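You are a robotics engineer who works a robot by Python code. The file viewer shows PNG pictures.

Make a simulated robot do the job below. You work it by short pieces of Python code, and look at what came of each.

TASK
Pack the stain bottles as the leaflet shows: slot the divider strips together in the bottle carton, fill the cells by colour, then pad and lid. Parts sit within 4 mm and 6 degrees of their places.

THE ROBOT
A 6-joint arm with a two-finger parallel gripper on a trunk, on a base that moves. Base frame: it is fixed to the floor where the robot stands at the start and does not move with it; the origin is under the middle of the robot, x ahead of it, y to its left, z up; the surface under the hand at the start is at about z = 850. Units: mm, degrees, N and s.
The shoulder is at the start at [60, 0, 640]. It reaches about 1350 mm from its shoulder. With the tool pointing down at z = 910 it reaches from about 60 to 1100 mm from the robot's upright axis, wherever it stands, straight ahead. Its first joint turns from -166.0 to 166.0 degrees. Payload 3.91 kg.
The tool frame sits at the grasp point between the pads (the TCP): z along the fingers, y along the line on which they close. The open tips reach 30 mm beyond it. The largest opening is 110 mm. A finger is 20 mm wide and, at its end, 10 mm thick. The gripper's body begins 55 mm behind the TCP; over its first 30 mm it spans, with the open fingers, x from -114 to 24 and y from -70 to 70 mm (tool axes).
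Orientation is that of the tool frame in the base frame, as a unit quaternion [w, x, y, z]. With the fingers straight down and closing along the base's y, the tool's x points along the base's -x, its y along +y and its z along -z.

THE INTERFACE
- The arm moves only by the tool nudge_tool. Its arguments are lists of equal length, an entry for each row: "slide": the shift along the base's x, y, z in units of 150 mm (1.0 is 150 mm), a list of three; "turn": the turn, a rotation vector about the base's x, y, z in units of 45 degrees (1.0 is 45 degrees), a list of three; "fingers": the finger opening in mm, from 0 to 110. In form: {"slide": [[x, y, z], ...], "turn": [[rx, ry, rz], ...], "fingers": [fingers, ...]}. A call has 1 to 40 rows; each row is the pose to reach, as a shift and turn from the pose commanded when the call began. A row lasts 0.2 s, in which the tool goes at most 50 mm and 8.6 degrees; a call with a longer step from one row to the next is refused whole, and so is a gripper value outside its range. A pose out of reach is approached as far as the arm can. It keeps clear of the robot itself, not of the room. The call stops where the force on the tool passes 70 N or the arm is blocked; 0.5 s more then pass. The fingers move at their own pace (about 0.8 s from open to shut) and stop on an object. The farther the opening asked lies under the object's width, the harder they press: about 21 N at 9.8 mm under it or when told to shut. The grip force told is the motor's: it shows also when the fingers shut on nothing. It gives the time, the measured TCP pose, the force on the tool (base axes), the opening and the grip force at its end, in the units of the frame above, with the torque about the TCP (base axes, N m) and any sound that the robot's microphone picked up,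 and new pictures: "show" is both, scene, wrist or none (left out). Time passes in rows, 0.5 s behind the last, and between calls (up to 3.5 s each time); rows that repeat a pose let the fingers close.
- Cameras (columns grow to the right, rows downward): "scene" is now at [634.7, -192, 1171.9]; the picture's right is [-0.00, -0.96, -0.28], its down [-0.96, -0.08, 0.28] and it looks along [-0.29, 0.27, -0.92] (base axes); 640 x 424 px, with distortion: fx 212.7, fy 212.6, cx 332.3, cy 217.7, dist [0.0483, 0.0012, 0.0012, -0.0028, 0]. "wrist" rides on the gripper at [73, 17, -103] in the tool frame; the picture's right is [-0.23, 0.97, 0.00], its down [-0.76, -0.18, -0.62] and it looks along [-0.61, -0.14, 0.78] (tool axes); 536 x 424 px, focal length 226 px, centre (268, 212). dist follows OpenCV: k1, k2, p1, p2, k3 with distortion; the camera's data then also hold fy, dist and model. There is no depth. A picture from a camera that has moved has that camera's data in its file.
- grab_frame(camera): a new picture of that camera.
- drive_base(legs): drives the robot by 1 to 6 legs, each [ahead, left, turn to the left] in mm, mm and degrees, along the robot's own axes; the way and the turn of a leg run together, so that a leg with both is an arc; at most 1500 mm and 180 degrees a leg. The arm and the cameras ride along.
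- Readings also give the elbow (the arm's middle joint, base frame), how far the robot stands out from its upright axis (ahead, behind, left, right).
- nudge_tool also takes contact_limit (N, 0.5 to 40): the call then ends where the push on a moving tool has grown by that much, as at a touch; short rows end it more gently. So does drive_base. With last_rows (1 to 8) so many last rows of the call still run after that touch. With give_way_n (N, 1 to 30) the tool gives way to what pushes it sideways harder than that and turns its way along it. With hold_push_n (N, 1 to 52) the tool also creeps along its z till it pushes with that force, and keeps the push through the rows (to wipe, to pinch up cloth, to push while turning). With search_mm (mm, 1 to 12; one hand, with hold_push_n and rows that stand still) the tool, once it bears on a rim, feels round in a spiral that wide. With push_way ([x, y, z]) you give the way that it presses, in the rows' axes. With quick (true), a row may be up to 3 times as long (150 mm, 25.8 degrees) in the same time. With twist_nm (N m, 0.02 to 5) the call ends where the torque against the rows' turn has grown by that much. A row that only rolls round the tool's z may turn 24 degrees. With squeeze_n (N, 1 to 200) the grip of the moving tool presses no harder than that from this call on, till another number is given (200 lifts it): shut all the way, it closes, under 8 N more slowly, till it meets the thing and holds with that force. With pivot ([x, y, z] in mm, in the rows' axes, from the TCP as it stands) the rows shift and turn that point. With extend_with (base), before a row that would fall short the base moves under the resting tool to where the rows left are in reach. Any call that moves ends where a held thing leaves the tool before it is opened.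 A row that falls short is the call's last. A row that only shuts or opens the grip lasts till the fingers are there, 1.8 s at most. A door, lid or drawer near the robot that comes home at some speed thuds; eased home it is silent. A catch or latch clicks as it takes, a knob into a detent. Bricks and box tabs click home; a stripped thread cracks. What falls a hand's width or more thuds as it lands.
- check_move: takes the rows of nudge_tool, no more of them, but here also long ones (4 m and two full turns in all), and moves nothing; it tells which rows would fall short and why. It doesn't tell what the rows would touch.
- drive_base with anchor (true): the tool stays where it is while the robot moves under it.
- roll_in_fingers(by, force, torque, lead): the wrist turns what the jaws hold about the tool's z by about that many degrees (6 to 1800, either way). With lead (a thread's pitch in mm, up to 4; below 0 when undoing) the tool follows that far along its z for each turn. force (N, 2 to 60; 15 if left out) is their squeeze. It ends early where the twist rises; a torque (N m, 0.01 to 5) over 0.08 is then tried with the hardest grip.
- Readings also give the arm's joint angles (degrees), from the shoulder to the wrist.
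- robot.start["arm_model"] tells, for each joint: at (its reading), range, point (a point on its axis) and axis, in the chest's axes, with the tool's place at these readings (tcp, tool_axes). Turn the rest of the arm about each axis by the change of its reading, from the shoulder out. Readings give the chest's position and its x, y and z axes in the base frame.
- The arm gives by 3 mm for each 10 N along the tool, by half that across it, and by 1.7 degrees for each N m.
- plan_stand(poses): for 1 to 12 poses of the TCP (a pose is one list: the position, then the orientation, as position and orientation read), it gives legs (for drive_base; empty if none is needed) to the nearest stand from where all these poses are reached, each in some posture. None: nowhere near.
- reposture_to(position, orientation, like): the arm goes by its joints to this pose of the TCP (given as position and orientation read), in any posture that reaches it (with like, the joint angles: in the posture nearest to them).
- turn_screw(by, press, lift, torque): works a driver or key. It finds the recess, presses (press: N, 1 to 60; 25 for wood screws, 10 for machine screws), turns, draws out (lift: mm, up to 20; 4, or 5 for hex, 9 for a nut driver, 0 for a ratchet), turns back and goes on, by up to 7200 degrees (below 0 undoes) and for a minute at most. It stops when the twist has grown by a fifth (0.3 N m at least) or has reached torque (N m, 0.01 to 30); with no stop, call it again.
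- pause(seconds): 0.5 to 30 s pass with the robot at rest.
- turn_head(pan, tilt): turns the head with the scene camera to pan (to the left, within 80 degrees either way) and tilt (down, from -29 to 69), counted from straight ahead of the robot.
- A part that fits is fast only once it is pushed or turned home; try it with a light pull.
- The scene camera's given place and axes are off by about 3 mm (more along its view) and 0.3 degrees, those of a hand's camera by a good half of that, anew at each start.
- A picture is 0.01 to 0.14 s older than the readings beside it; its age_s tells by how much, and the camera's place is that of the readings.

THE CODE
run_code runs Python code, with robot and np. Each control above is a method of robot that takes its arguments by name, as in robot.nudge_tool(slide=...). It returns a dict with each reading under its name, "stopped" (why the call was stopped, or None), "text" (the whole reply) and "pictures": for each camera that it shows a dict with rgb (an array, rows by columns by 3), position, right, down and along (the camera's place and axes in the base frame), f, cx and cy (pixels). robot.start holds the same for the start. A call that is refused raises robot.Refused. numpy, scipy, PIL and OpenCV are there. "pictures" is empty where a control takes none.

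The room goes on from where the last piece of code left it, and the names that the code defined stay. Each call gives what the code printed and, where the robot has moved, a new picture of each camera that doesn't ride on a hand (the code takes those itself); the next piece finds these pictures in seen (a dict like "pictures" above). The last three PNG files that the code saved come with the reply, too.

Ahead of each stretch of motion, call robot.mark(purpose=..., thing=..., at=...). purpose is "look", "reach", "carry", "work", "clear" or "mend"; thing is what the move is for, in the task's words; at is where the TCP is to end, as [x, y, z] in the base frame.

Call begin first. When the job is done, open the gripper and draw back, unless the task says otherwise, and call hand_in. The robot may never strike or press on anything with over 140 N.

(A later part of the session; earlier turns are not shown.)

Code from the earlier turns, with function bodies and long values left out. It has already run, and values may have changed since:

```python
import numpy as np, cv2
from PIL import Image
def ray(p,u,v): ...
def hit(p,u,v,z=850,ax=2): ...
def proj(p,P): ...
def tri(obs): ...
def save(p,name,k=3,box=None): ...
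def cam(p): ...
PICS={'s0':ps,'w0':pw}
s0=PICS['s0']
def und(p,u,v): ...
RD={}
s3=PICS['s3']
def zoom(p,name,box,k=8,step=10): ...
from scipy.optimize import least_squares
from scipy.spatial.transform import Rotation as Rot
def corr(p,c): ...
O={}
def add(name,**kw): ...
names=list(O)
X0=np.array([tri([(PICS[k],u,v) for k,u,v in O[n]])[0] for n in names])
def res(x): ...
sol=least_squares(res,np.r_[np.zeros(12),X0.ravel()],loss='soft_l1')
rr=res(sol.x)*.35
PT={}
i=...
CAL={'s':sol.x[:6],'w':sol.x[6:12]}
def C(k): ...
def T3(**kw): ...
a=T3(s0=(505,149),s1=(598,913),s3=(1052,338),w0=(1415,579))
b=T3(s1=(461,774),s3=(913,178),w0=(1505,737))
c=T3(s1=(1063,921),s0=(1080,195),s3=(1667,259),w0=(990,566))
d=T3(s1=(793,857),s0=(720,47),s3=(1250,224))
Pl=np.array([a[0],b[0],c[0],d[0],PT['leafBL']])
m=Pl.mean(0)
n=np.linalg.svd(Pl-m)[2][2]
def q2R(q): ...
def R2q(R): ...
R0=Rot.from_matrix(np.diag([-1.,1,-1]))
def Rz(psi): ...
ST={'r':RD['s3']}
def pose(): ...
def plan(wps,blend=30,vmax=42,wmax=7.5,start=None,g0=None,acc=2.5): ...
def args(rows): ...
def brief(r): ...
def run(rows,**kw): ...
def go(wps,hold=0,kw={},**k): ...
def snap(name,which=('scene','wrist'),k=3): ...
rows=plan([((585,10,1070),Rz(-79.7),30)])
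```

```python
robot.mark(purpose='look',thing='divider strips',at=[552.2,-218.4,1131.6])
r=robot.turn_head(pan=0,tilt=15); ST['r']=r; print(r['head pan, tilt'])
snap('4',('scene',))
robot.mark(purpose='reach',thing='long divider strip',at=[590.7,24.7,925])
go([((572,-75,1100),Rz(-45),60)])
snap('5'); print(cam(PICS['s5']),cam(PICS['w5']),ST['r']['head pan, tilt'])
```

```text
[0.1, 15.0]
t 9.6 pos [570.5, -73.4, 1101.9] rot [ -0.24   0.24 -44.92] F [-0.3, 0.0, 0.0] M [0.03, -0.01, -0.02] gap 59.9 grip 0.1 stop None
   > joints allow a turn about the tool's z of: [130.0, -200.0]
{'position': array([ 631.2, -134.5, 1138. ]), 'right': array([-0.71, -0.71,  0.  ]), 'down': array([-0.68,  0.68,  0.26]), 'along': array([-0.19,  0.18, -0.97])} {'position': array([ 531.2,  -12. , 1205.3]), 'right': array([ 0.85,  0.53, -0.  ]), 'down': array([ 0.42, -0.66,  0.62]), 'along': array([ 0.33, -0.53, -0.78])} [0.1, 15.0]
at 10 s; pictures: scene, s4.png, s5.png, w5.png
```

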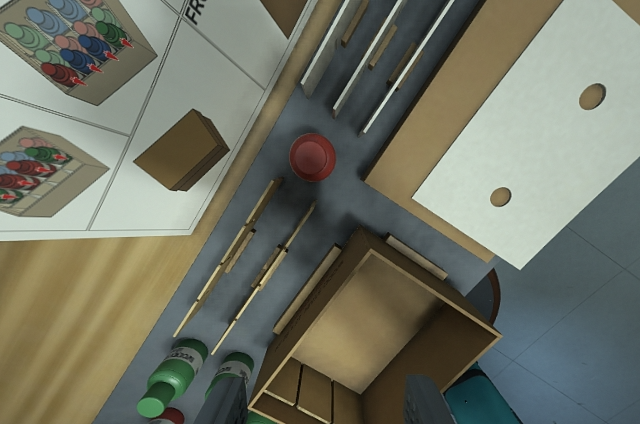

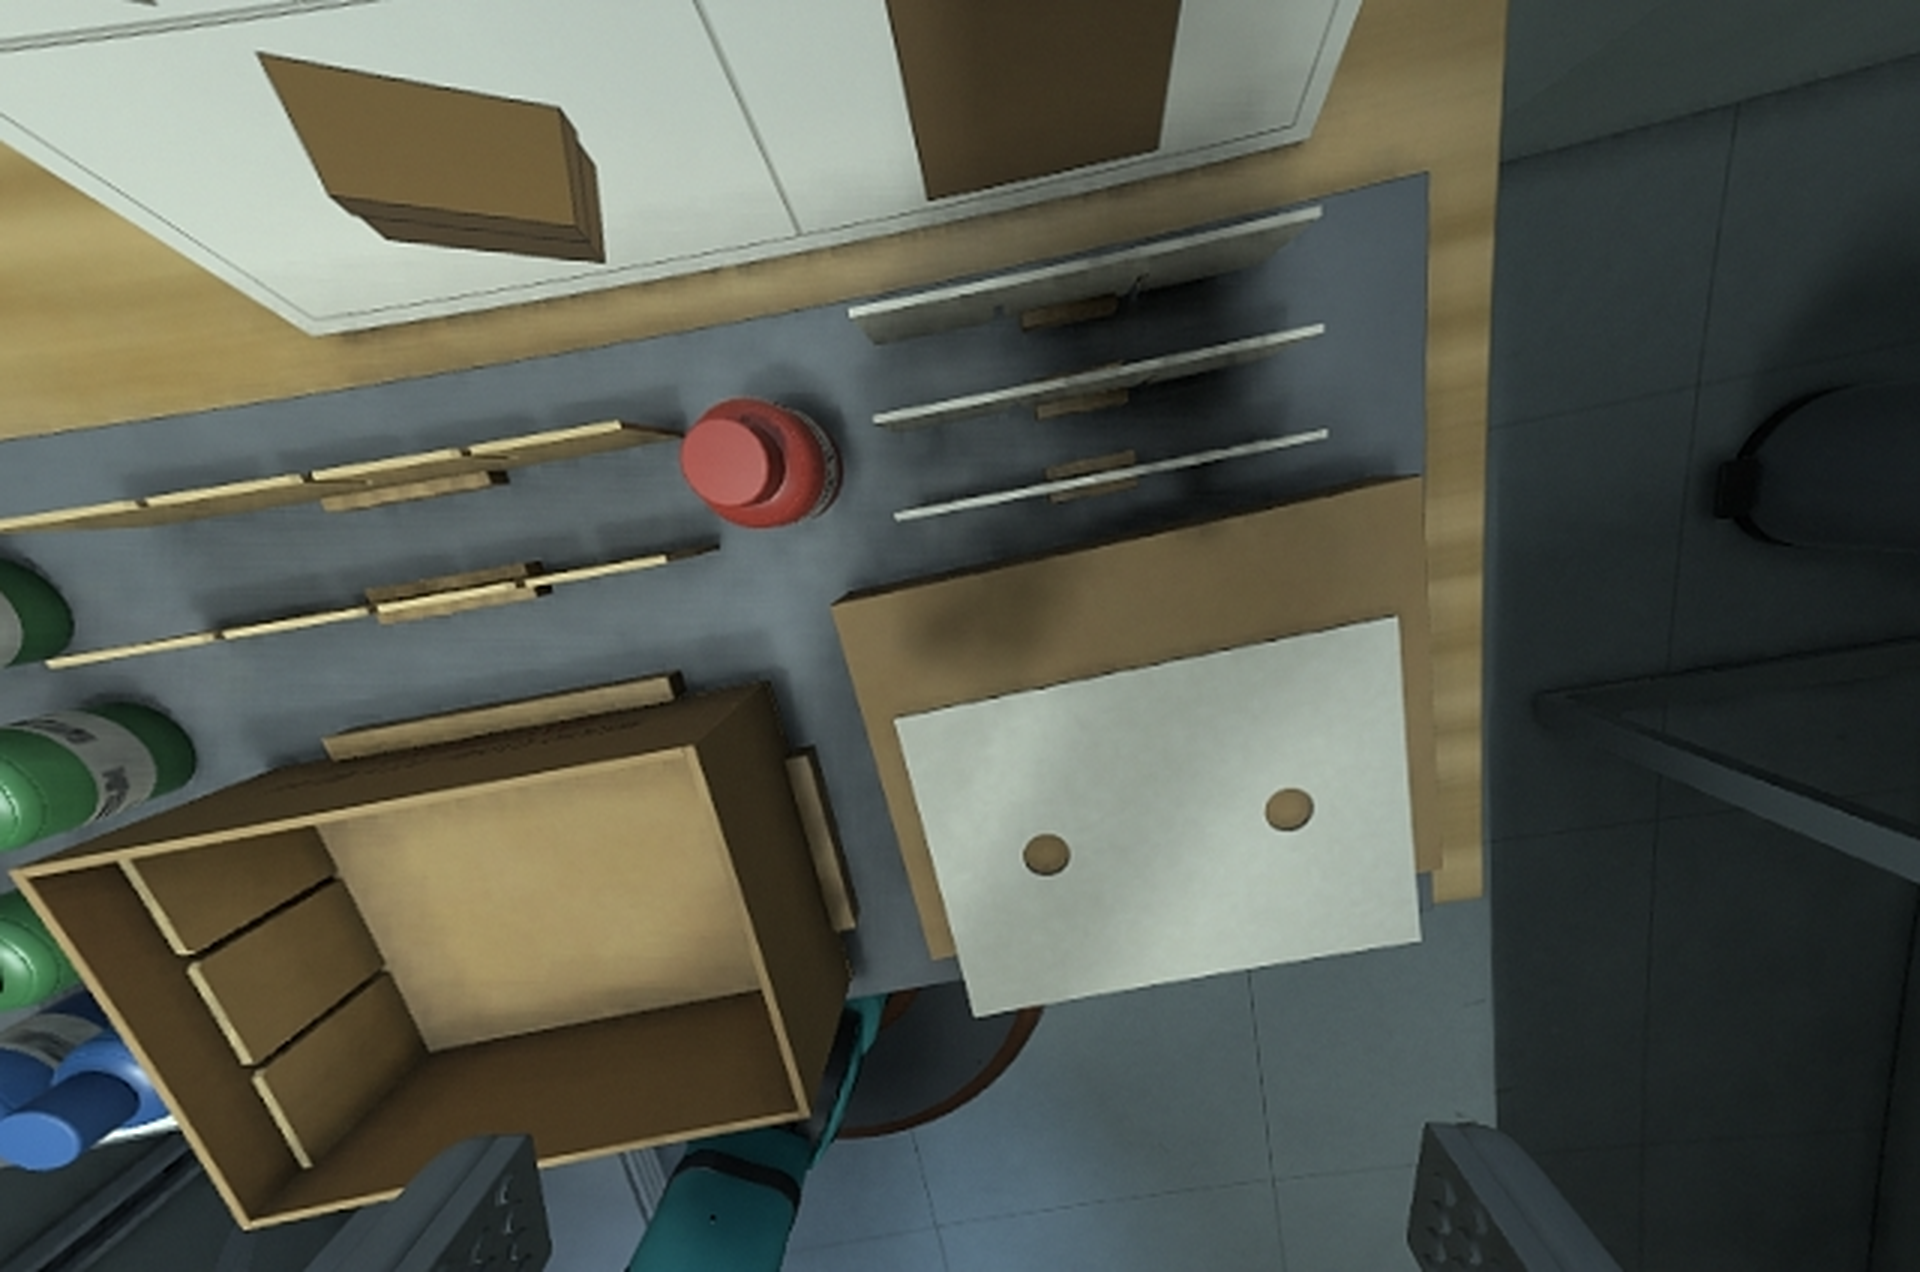

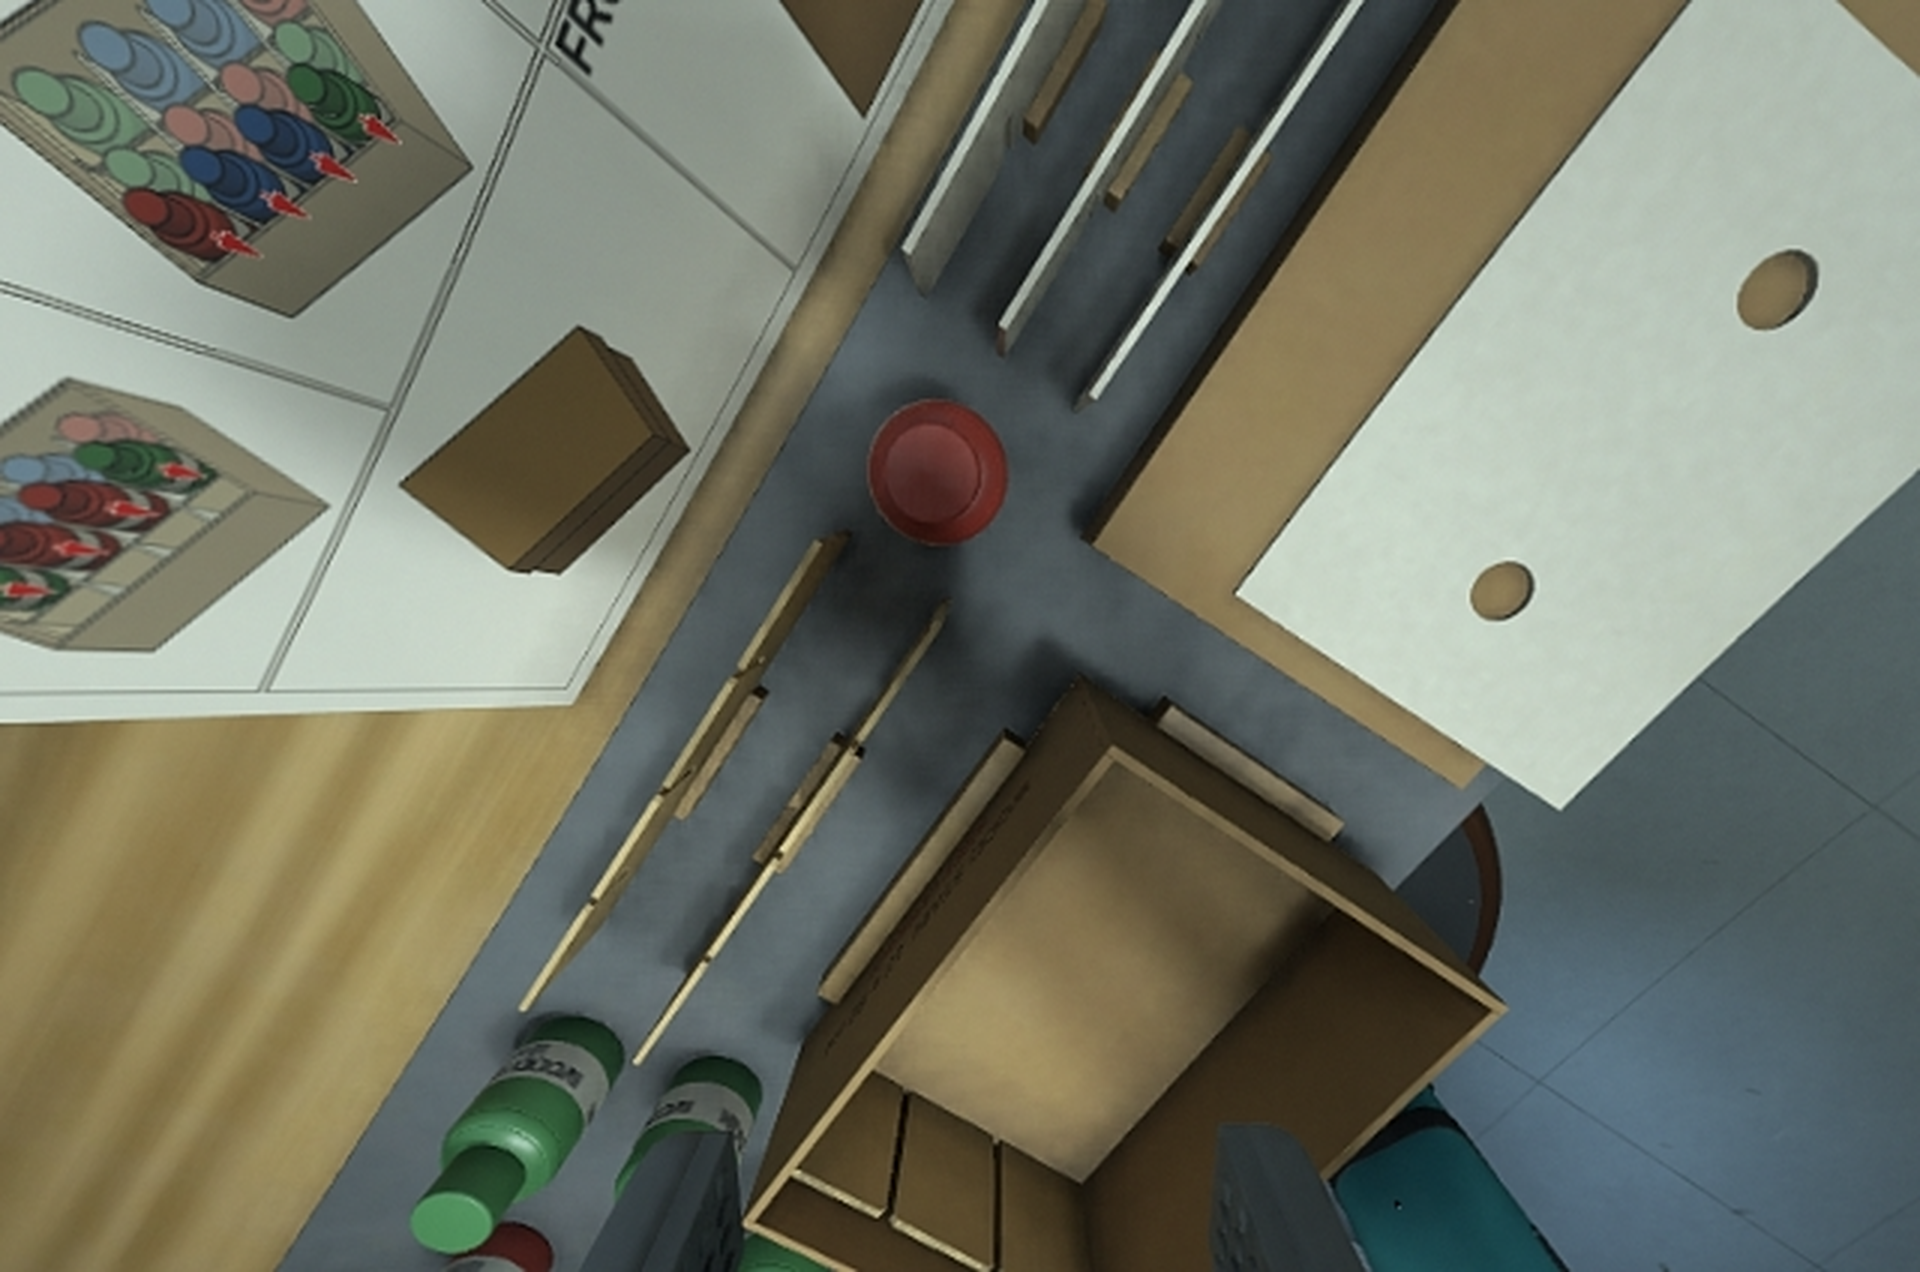

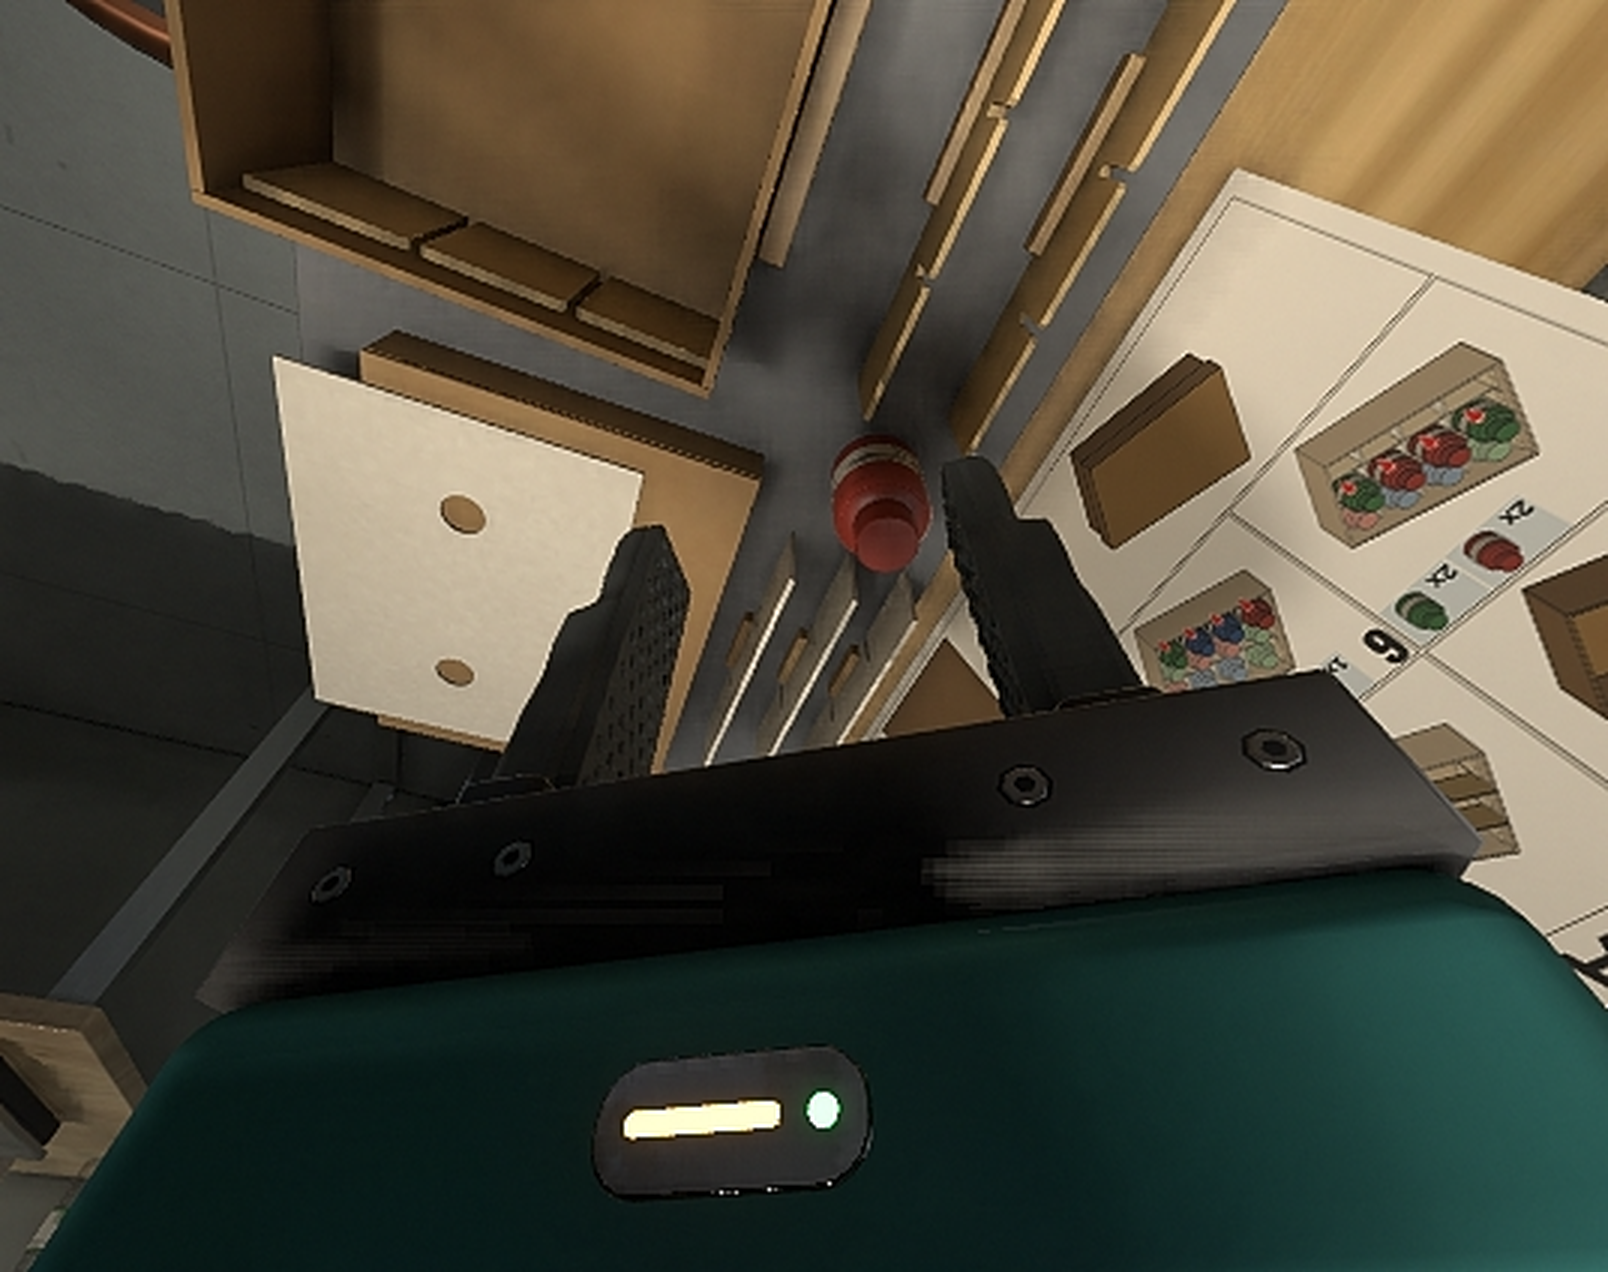

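```python
np.set_printoptions(precision=2,suppress=True,linewidth=170)
def Rc(p): 
    R=np.stack([p['right'],p['down'],p['along']],1).astype(float);U,_,Vt=np.linalg.svd(R);return U@Vt
def rel(k):
    r=RD[k];R=q2R(r['orientation']).as_matrix();p=PICS[k]
    return R.T@(p['position']-np.array(r['position'])),Rot.from_matrix(R.T@Rc(p)).as_rotvec(degrees=True)
RD['w0']=robot.start;RD['s0']=robot.start
for k in ['w0','w5','s4','s5']: print(k,*rel(k))
go([((590.7,24.7,1010),Rz(-79.7),30)])
snap('6')
for k in ['w6','s6']: print(k,*rel(k))
```

```text
w0 [  71.91   16.61 -103.22] [-27.29 -34.54  98.81]
w5 [  71.41   15.18 -103.33] [-27.47 -34.5   98.72]
s4 [-85.83   0.17 -36.47] [-11.82  11.76 -89.45]
s5 [-86.05  -0.59 -36.28] [-11.8   11.66 -89.48]
t 11.9 pos [590.8, 23.2, 1008.9] rot [  0.25  -0.5  -79.77] F [0.4, 0.3, -0.2] M [0.0, 0.0, 0.01] gap 29.9 grip 0.1 stop None
   > joints allow a turn about the tool's z of: [90.0, -250.0]
w6 [  71.49   17.06 -103.32] [-27.47 -34.62  98.69]
s6 [-86.6    0.25 -36.79] [-11.74  11.79 -89.45]
at 12 s; pictures: scene, s6.png, w6.png
```

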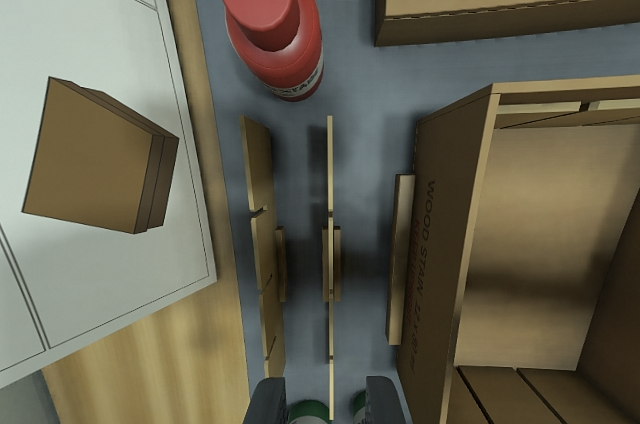

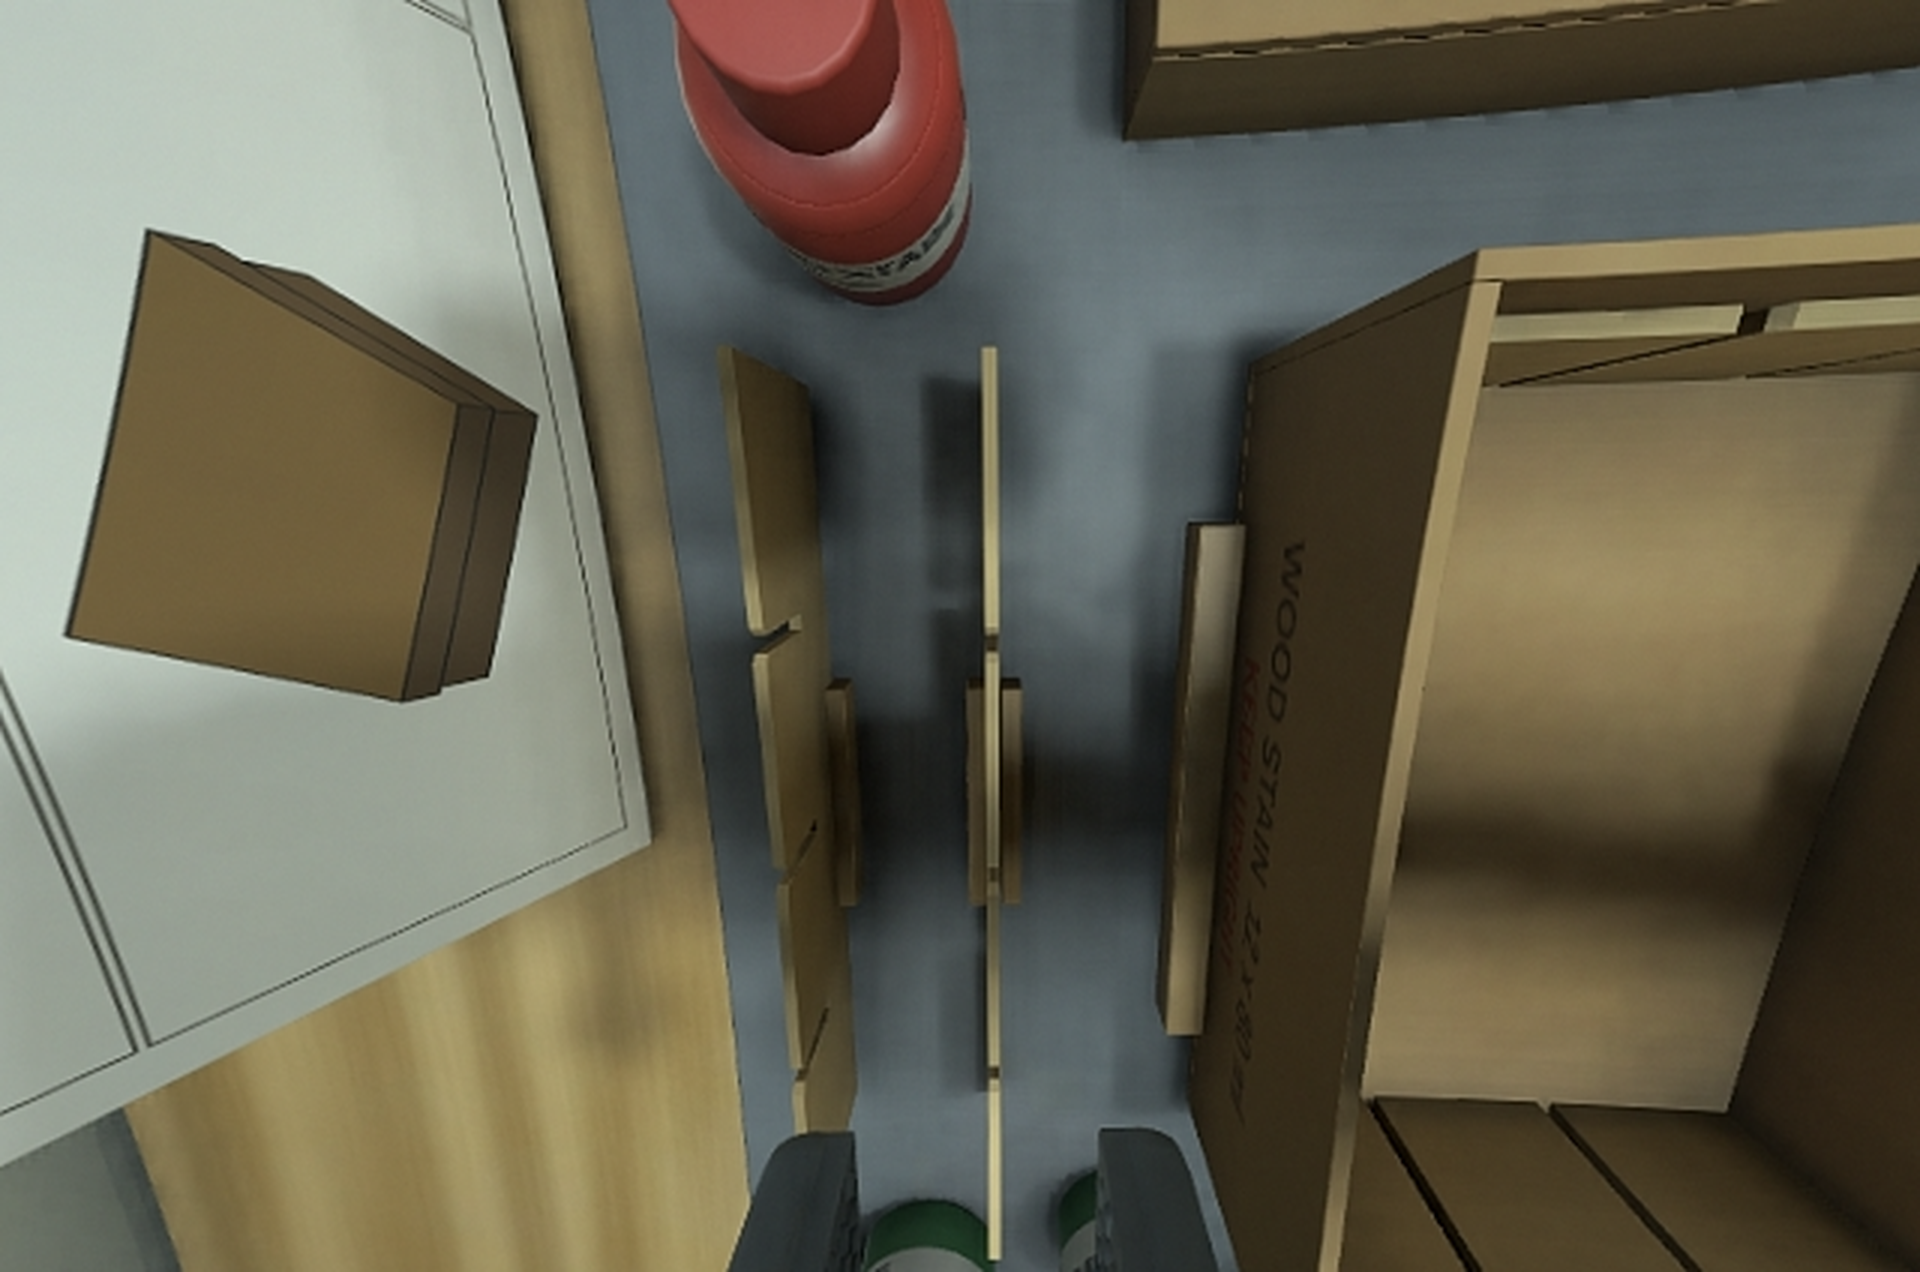

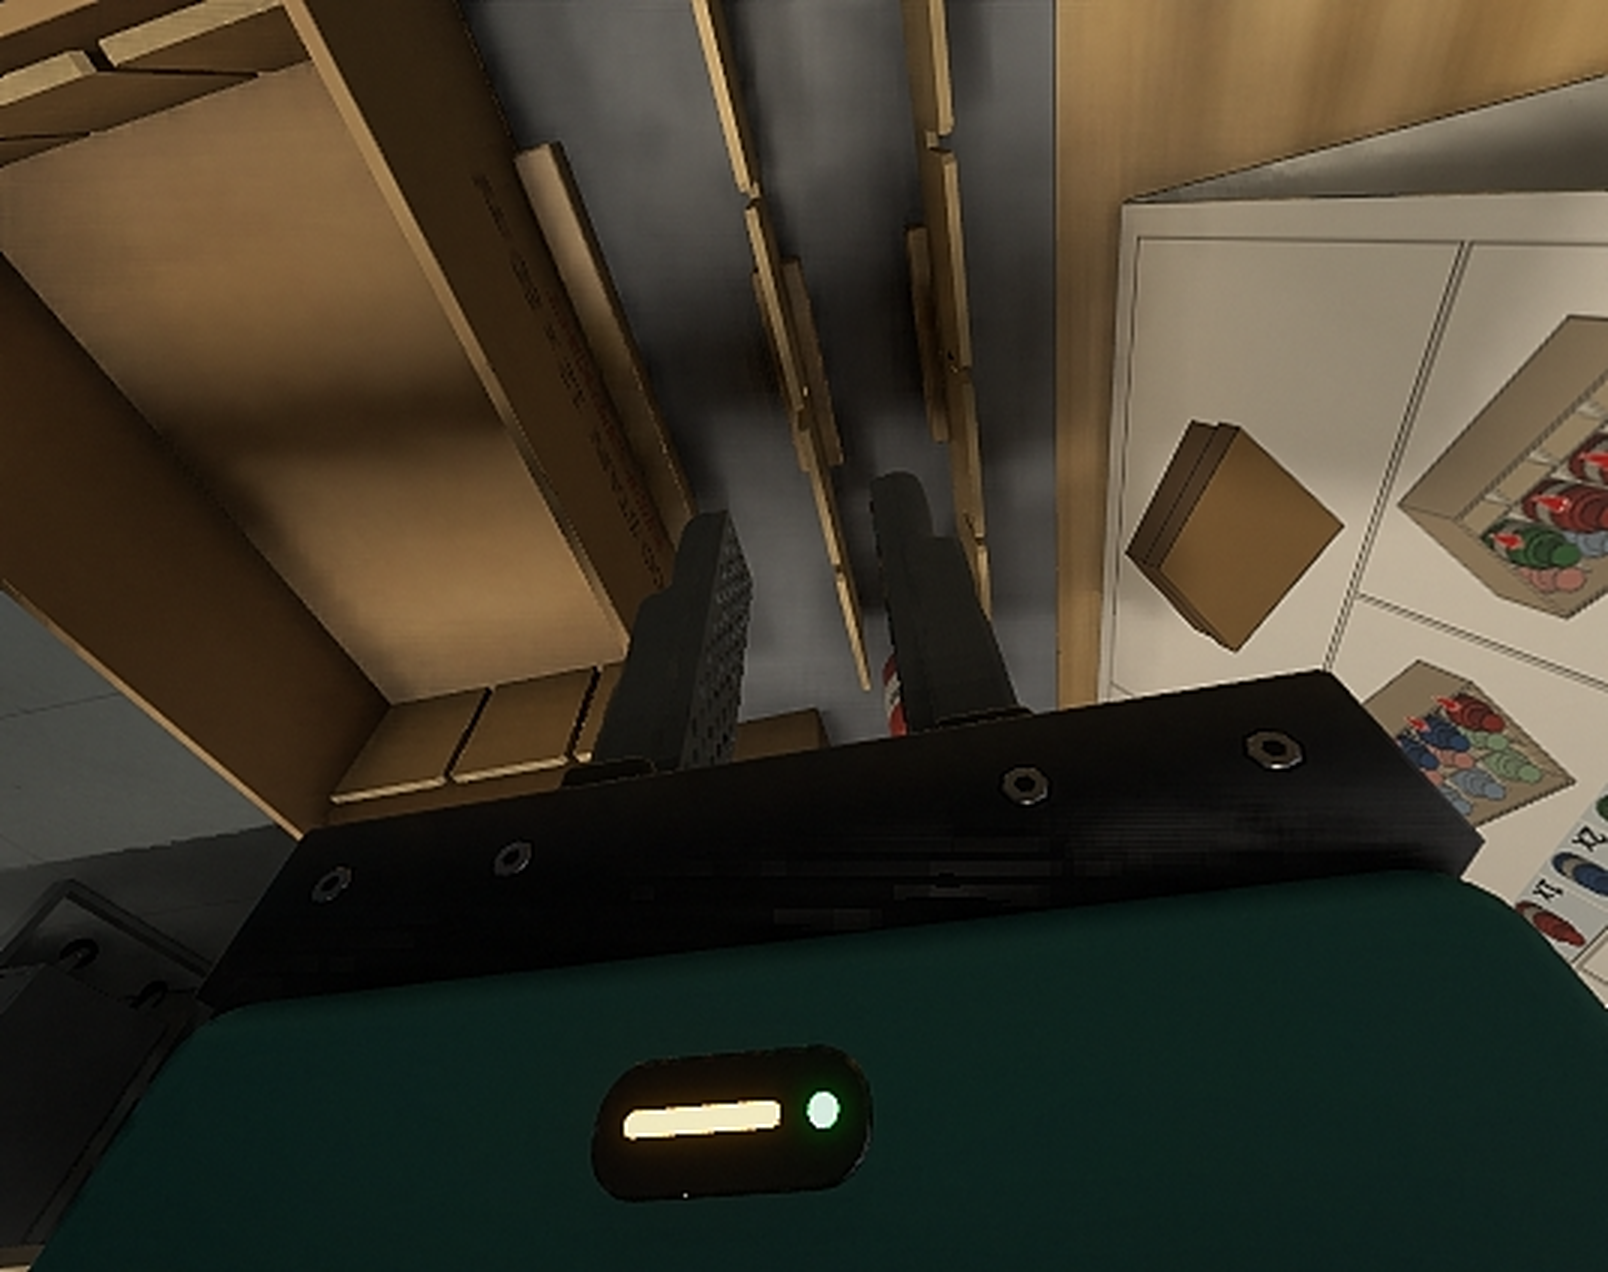

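```python
np.set_printoptions(precision=3,suppress=True,linewidth=170)
g=robot.grab_frame(camera='wrist');print({k:v for k,v in g.items() if k!='pictures'})
for k in ['w6','s6']: print(k,cam(PICS[k]),PICS[k]['age_s'])
print(cam(g['pictures']['wrist']));print(cam(seen['scene']))
r=robot.pause(seconds=0.5);ST['r']=r;brief(r);print(r['joint angles'],RD['w6']['joint angles'],r['chest position'],r['chest axes'])
snap('6b')
for k in ['w6b','s6b']: print(k,cam(PICS[k]),*rel(k))
print(np.abs(PICS['s6']['rgb'].astype(int)-PICS['s6b']['rgb']).mean())
print(cv2.phaseCorrelate(PICS['s6']['rgb'][:360,:,1].astype(float),PICS['s6b']['rgb'][:360,:,1].astype(float)))
```

```text
{'stopped': None, 'text': 'taken', 'taken': ''}
w6 {'position': array([ 594. ,   96.8, 1112.1]), 'right': array([ 0.999, -0.05 ,  0.009]), 'down': array([-0.044, -0.779,  0.626]), 'along': array([-0.025, -0.625, -0.78 ])} 0.027
s6 {'position': array([ 606.1,  -61.9, 1046. ]), 'right': array([-0.984, -0.178, -0.008]), 'down': array([-0.174,  0.951,  0.255]), 'along': array([-0.038,  0.252, -0.967])} 0.036
{'position': array([ 594. ,   96.8, 1112.1]), 'right': array([ 0.999, -0.05 ,  0.009]), 'down': array([-0.044, -0.779,  0.626]), 'along': array([-0.025, -0.625, -0.78 ])}
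{'position': array([ 606.1,  -61.9, 1046. ]), 'right': array([-0.984, -0.178, -0.008]), 'down': array([-0.174,  0.951,  0.255]), 'along': array([-0.038,  0.252, -0.967])}
t 12.4 pos [590.9, 23.2, 1008.8] rot [  0.25  -0.5  -79.7 ] F [0.7, 0.2, 0.0] M [0.0, -0.01, -0.03] gap 29.9 grip 0.1 stop None
   > mean force: [-0.01, 0.2, -0.07]
[-2.5, -6.5, 0.0, 103.3, -0.2, 82.7, 82.3] [-2.5, -6.5, 0.0, 103.3, -0.2, 82.7, 82.3] [61.2, 0.6, 638.6] [[1.0, 0.0, -0.0025], [0.0, 1.0, -0.0001], [0.0025, 0.0001, 1.0]]
w6b {'position': array([ 594.2,   96.8, 1112.1]), 'right': array([ 0.999, -0.05 ,  0.008]), 'down': array([-0.044, -0.779,  0.625]), 'along': array([-0.025, -0.625, -0.78 ])} [  71.454   17.255 -103.418] [-27.427 -34.634  98.756]
s6b {'position': array([ 606.3,  -61.9, 1045.9]), 'right': array([-0.984, -0.178, -0.008]), 'down': array([-0.174,  0.951,  0.256]), 'along': array([-0.038,  0.253, -0.967])} [-86.614   0.237 -36.79 ] [-11.756  11.802 -89.387]
1.231028891509434
((0.1744223876999058, -0.0007638091617820919), 0.9607998077957268)
at 12 s; pictures: scene, s6b.png, w6b.png
```

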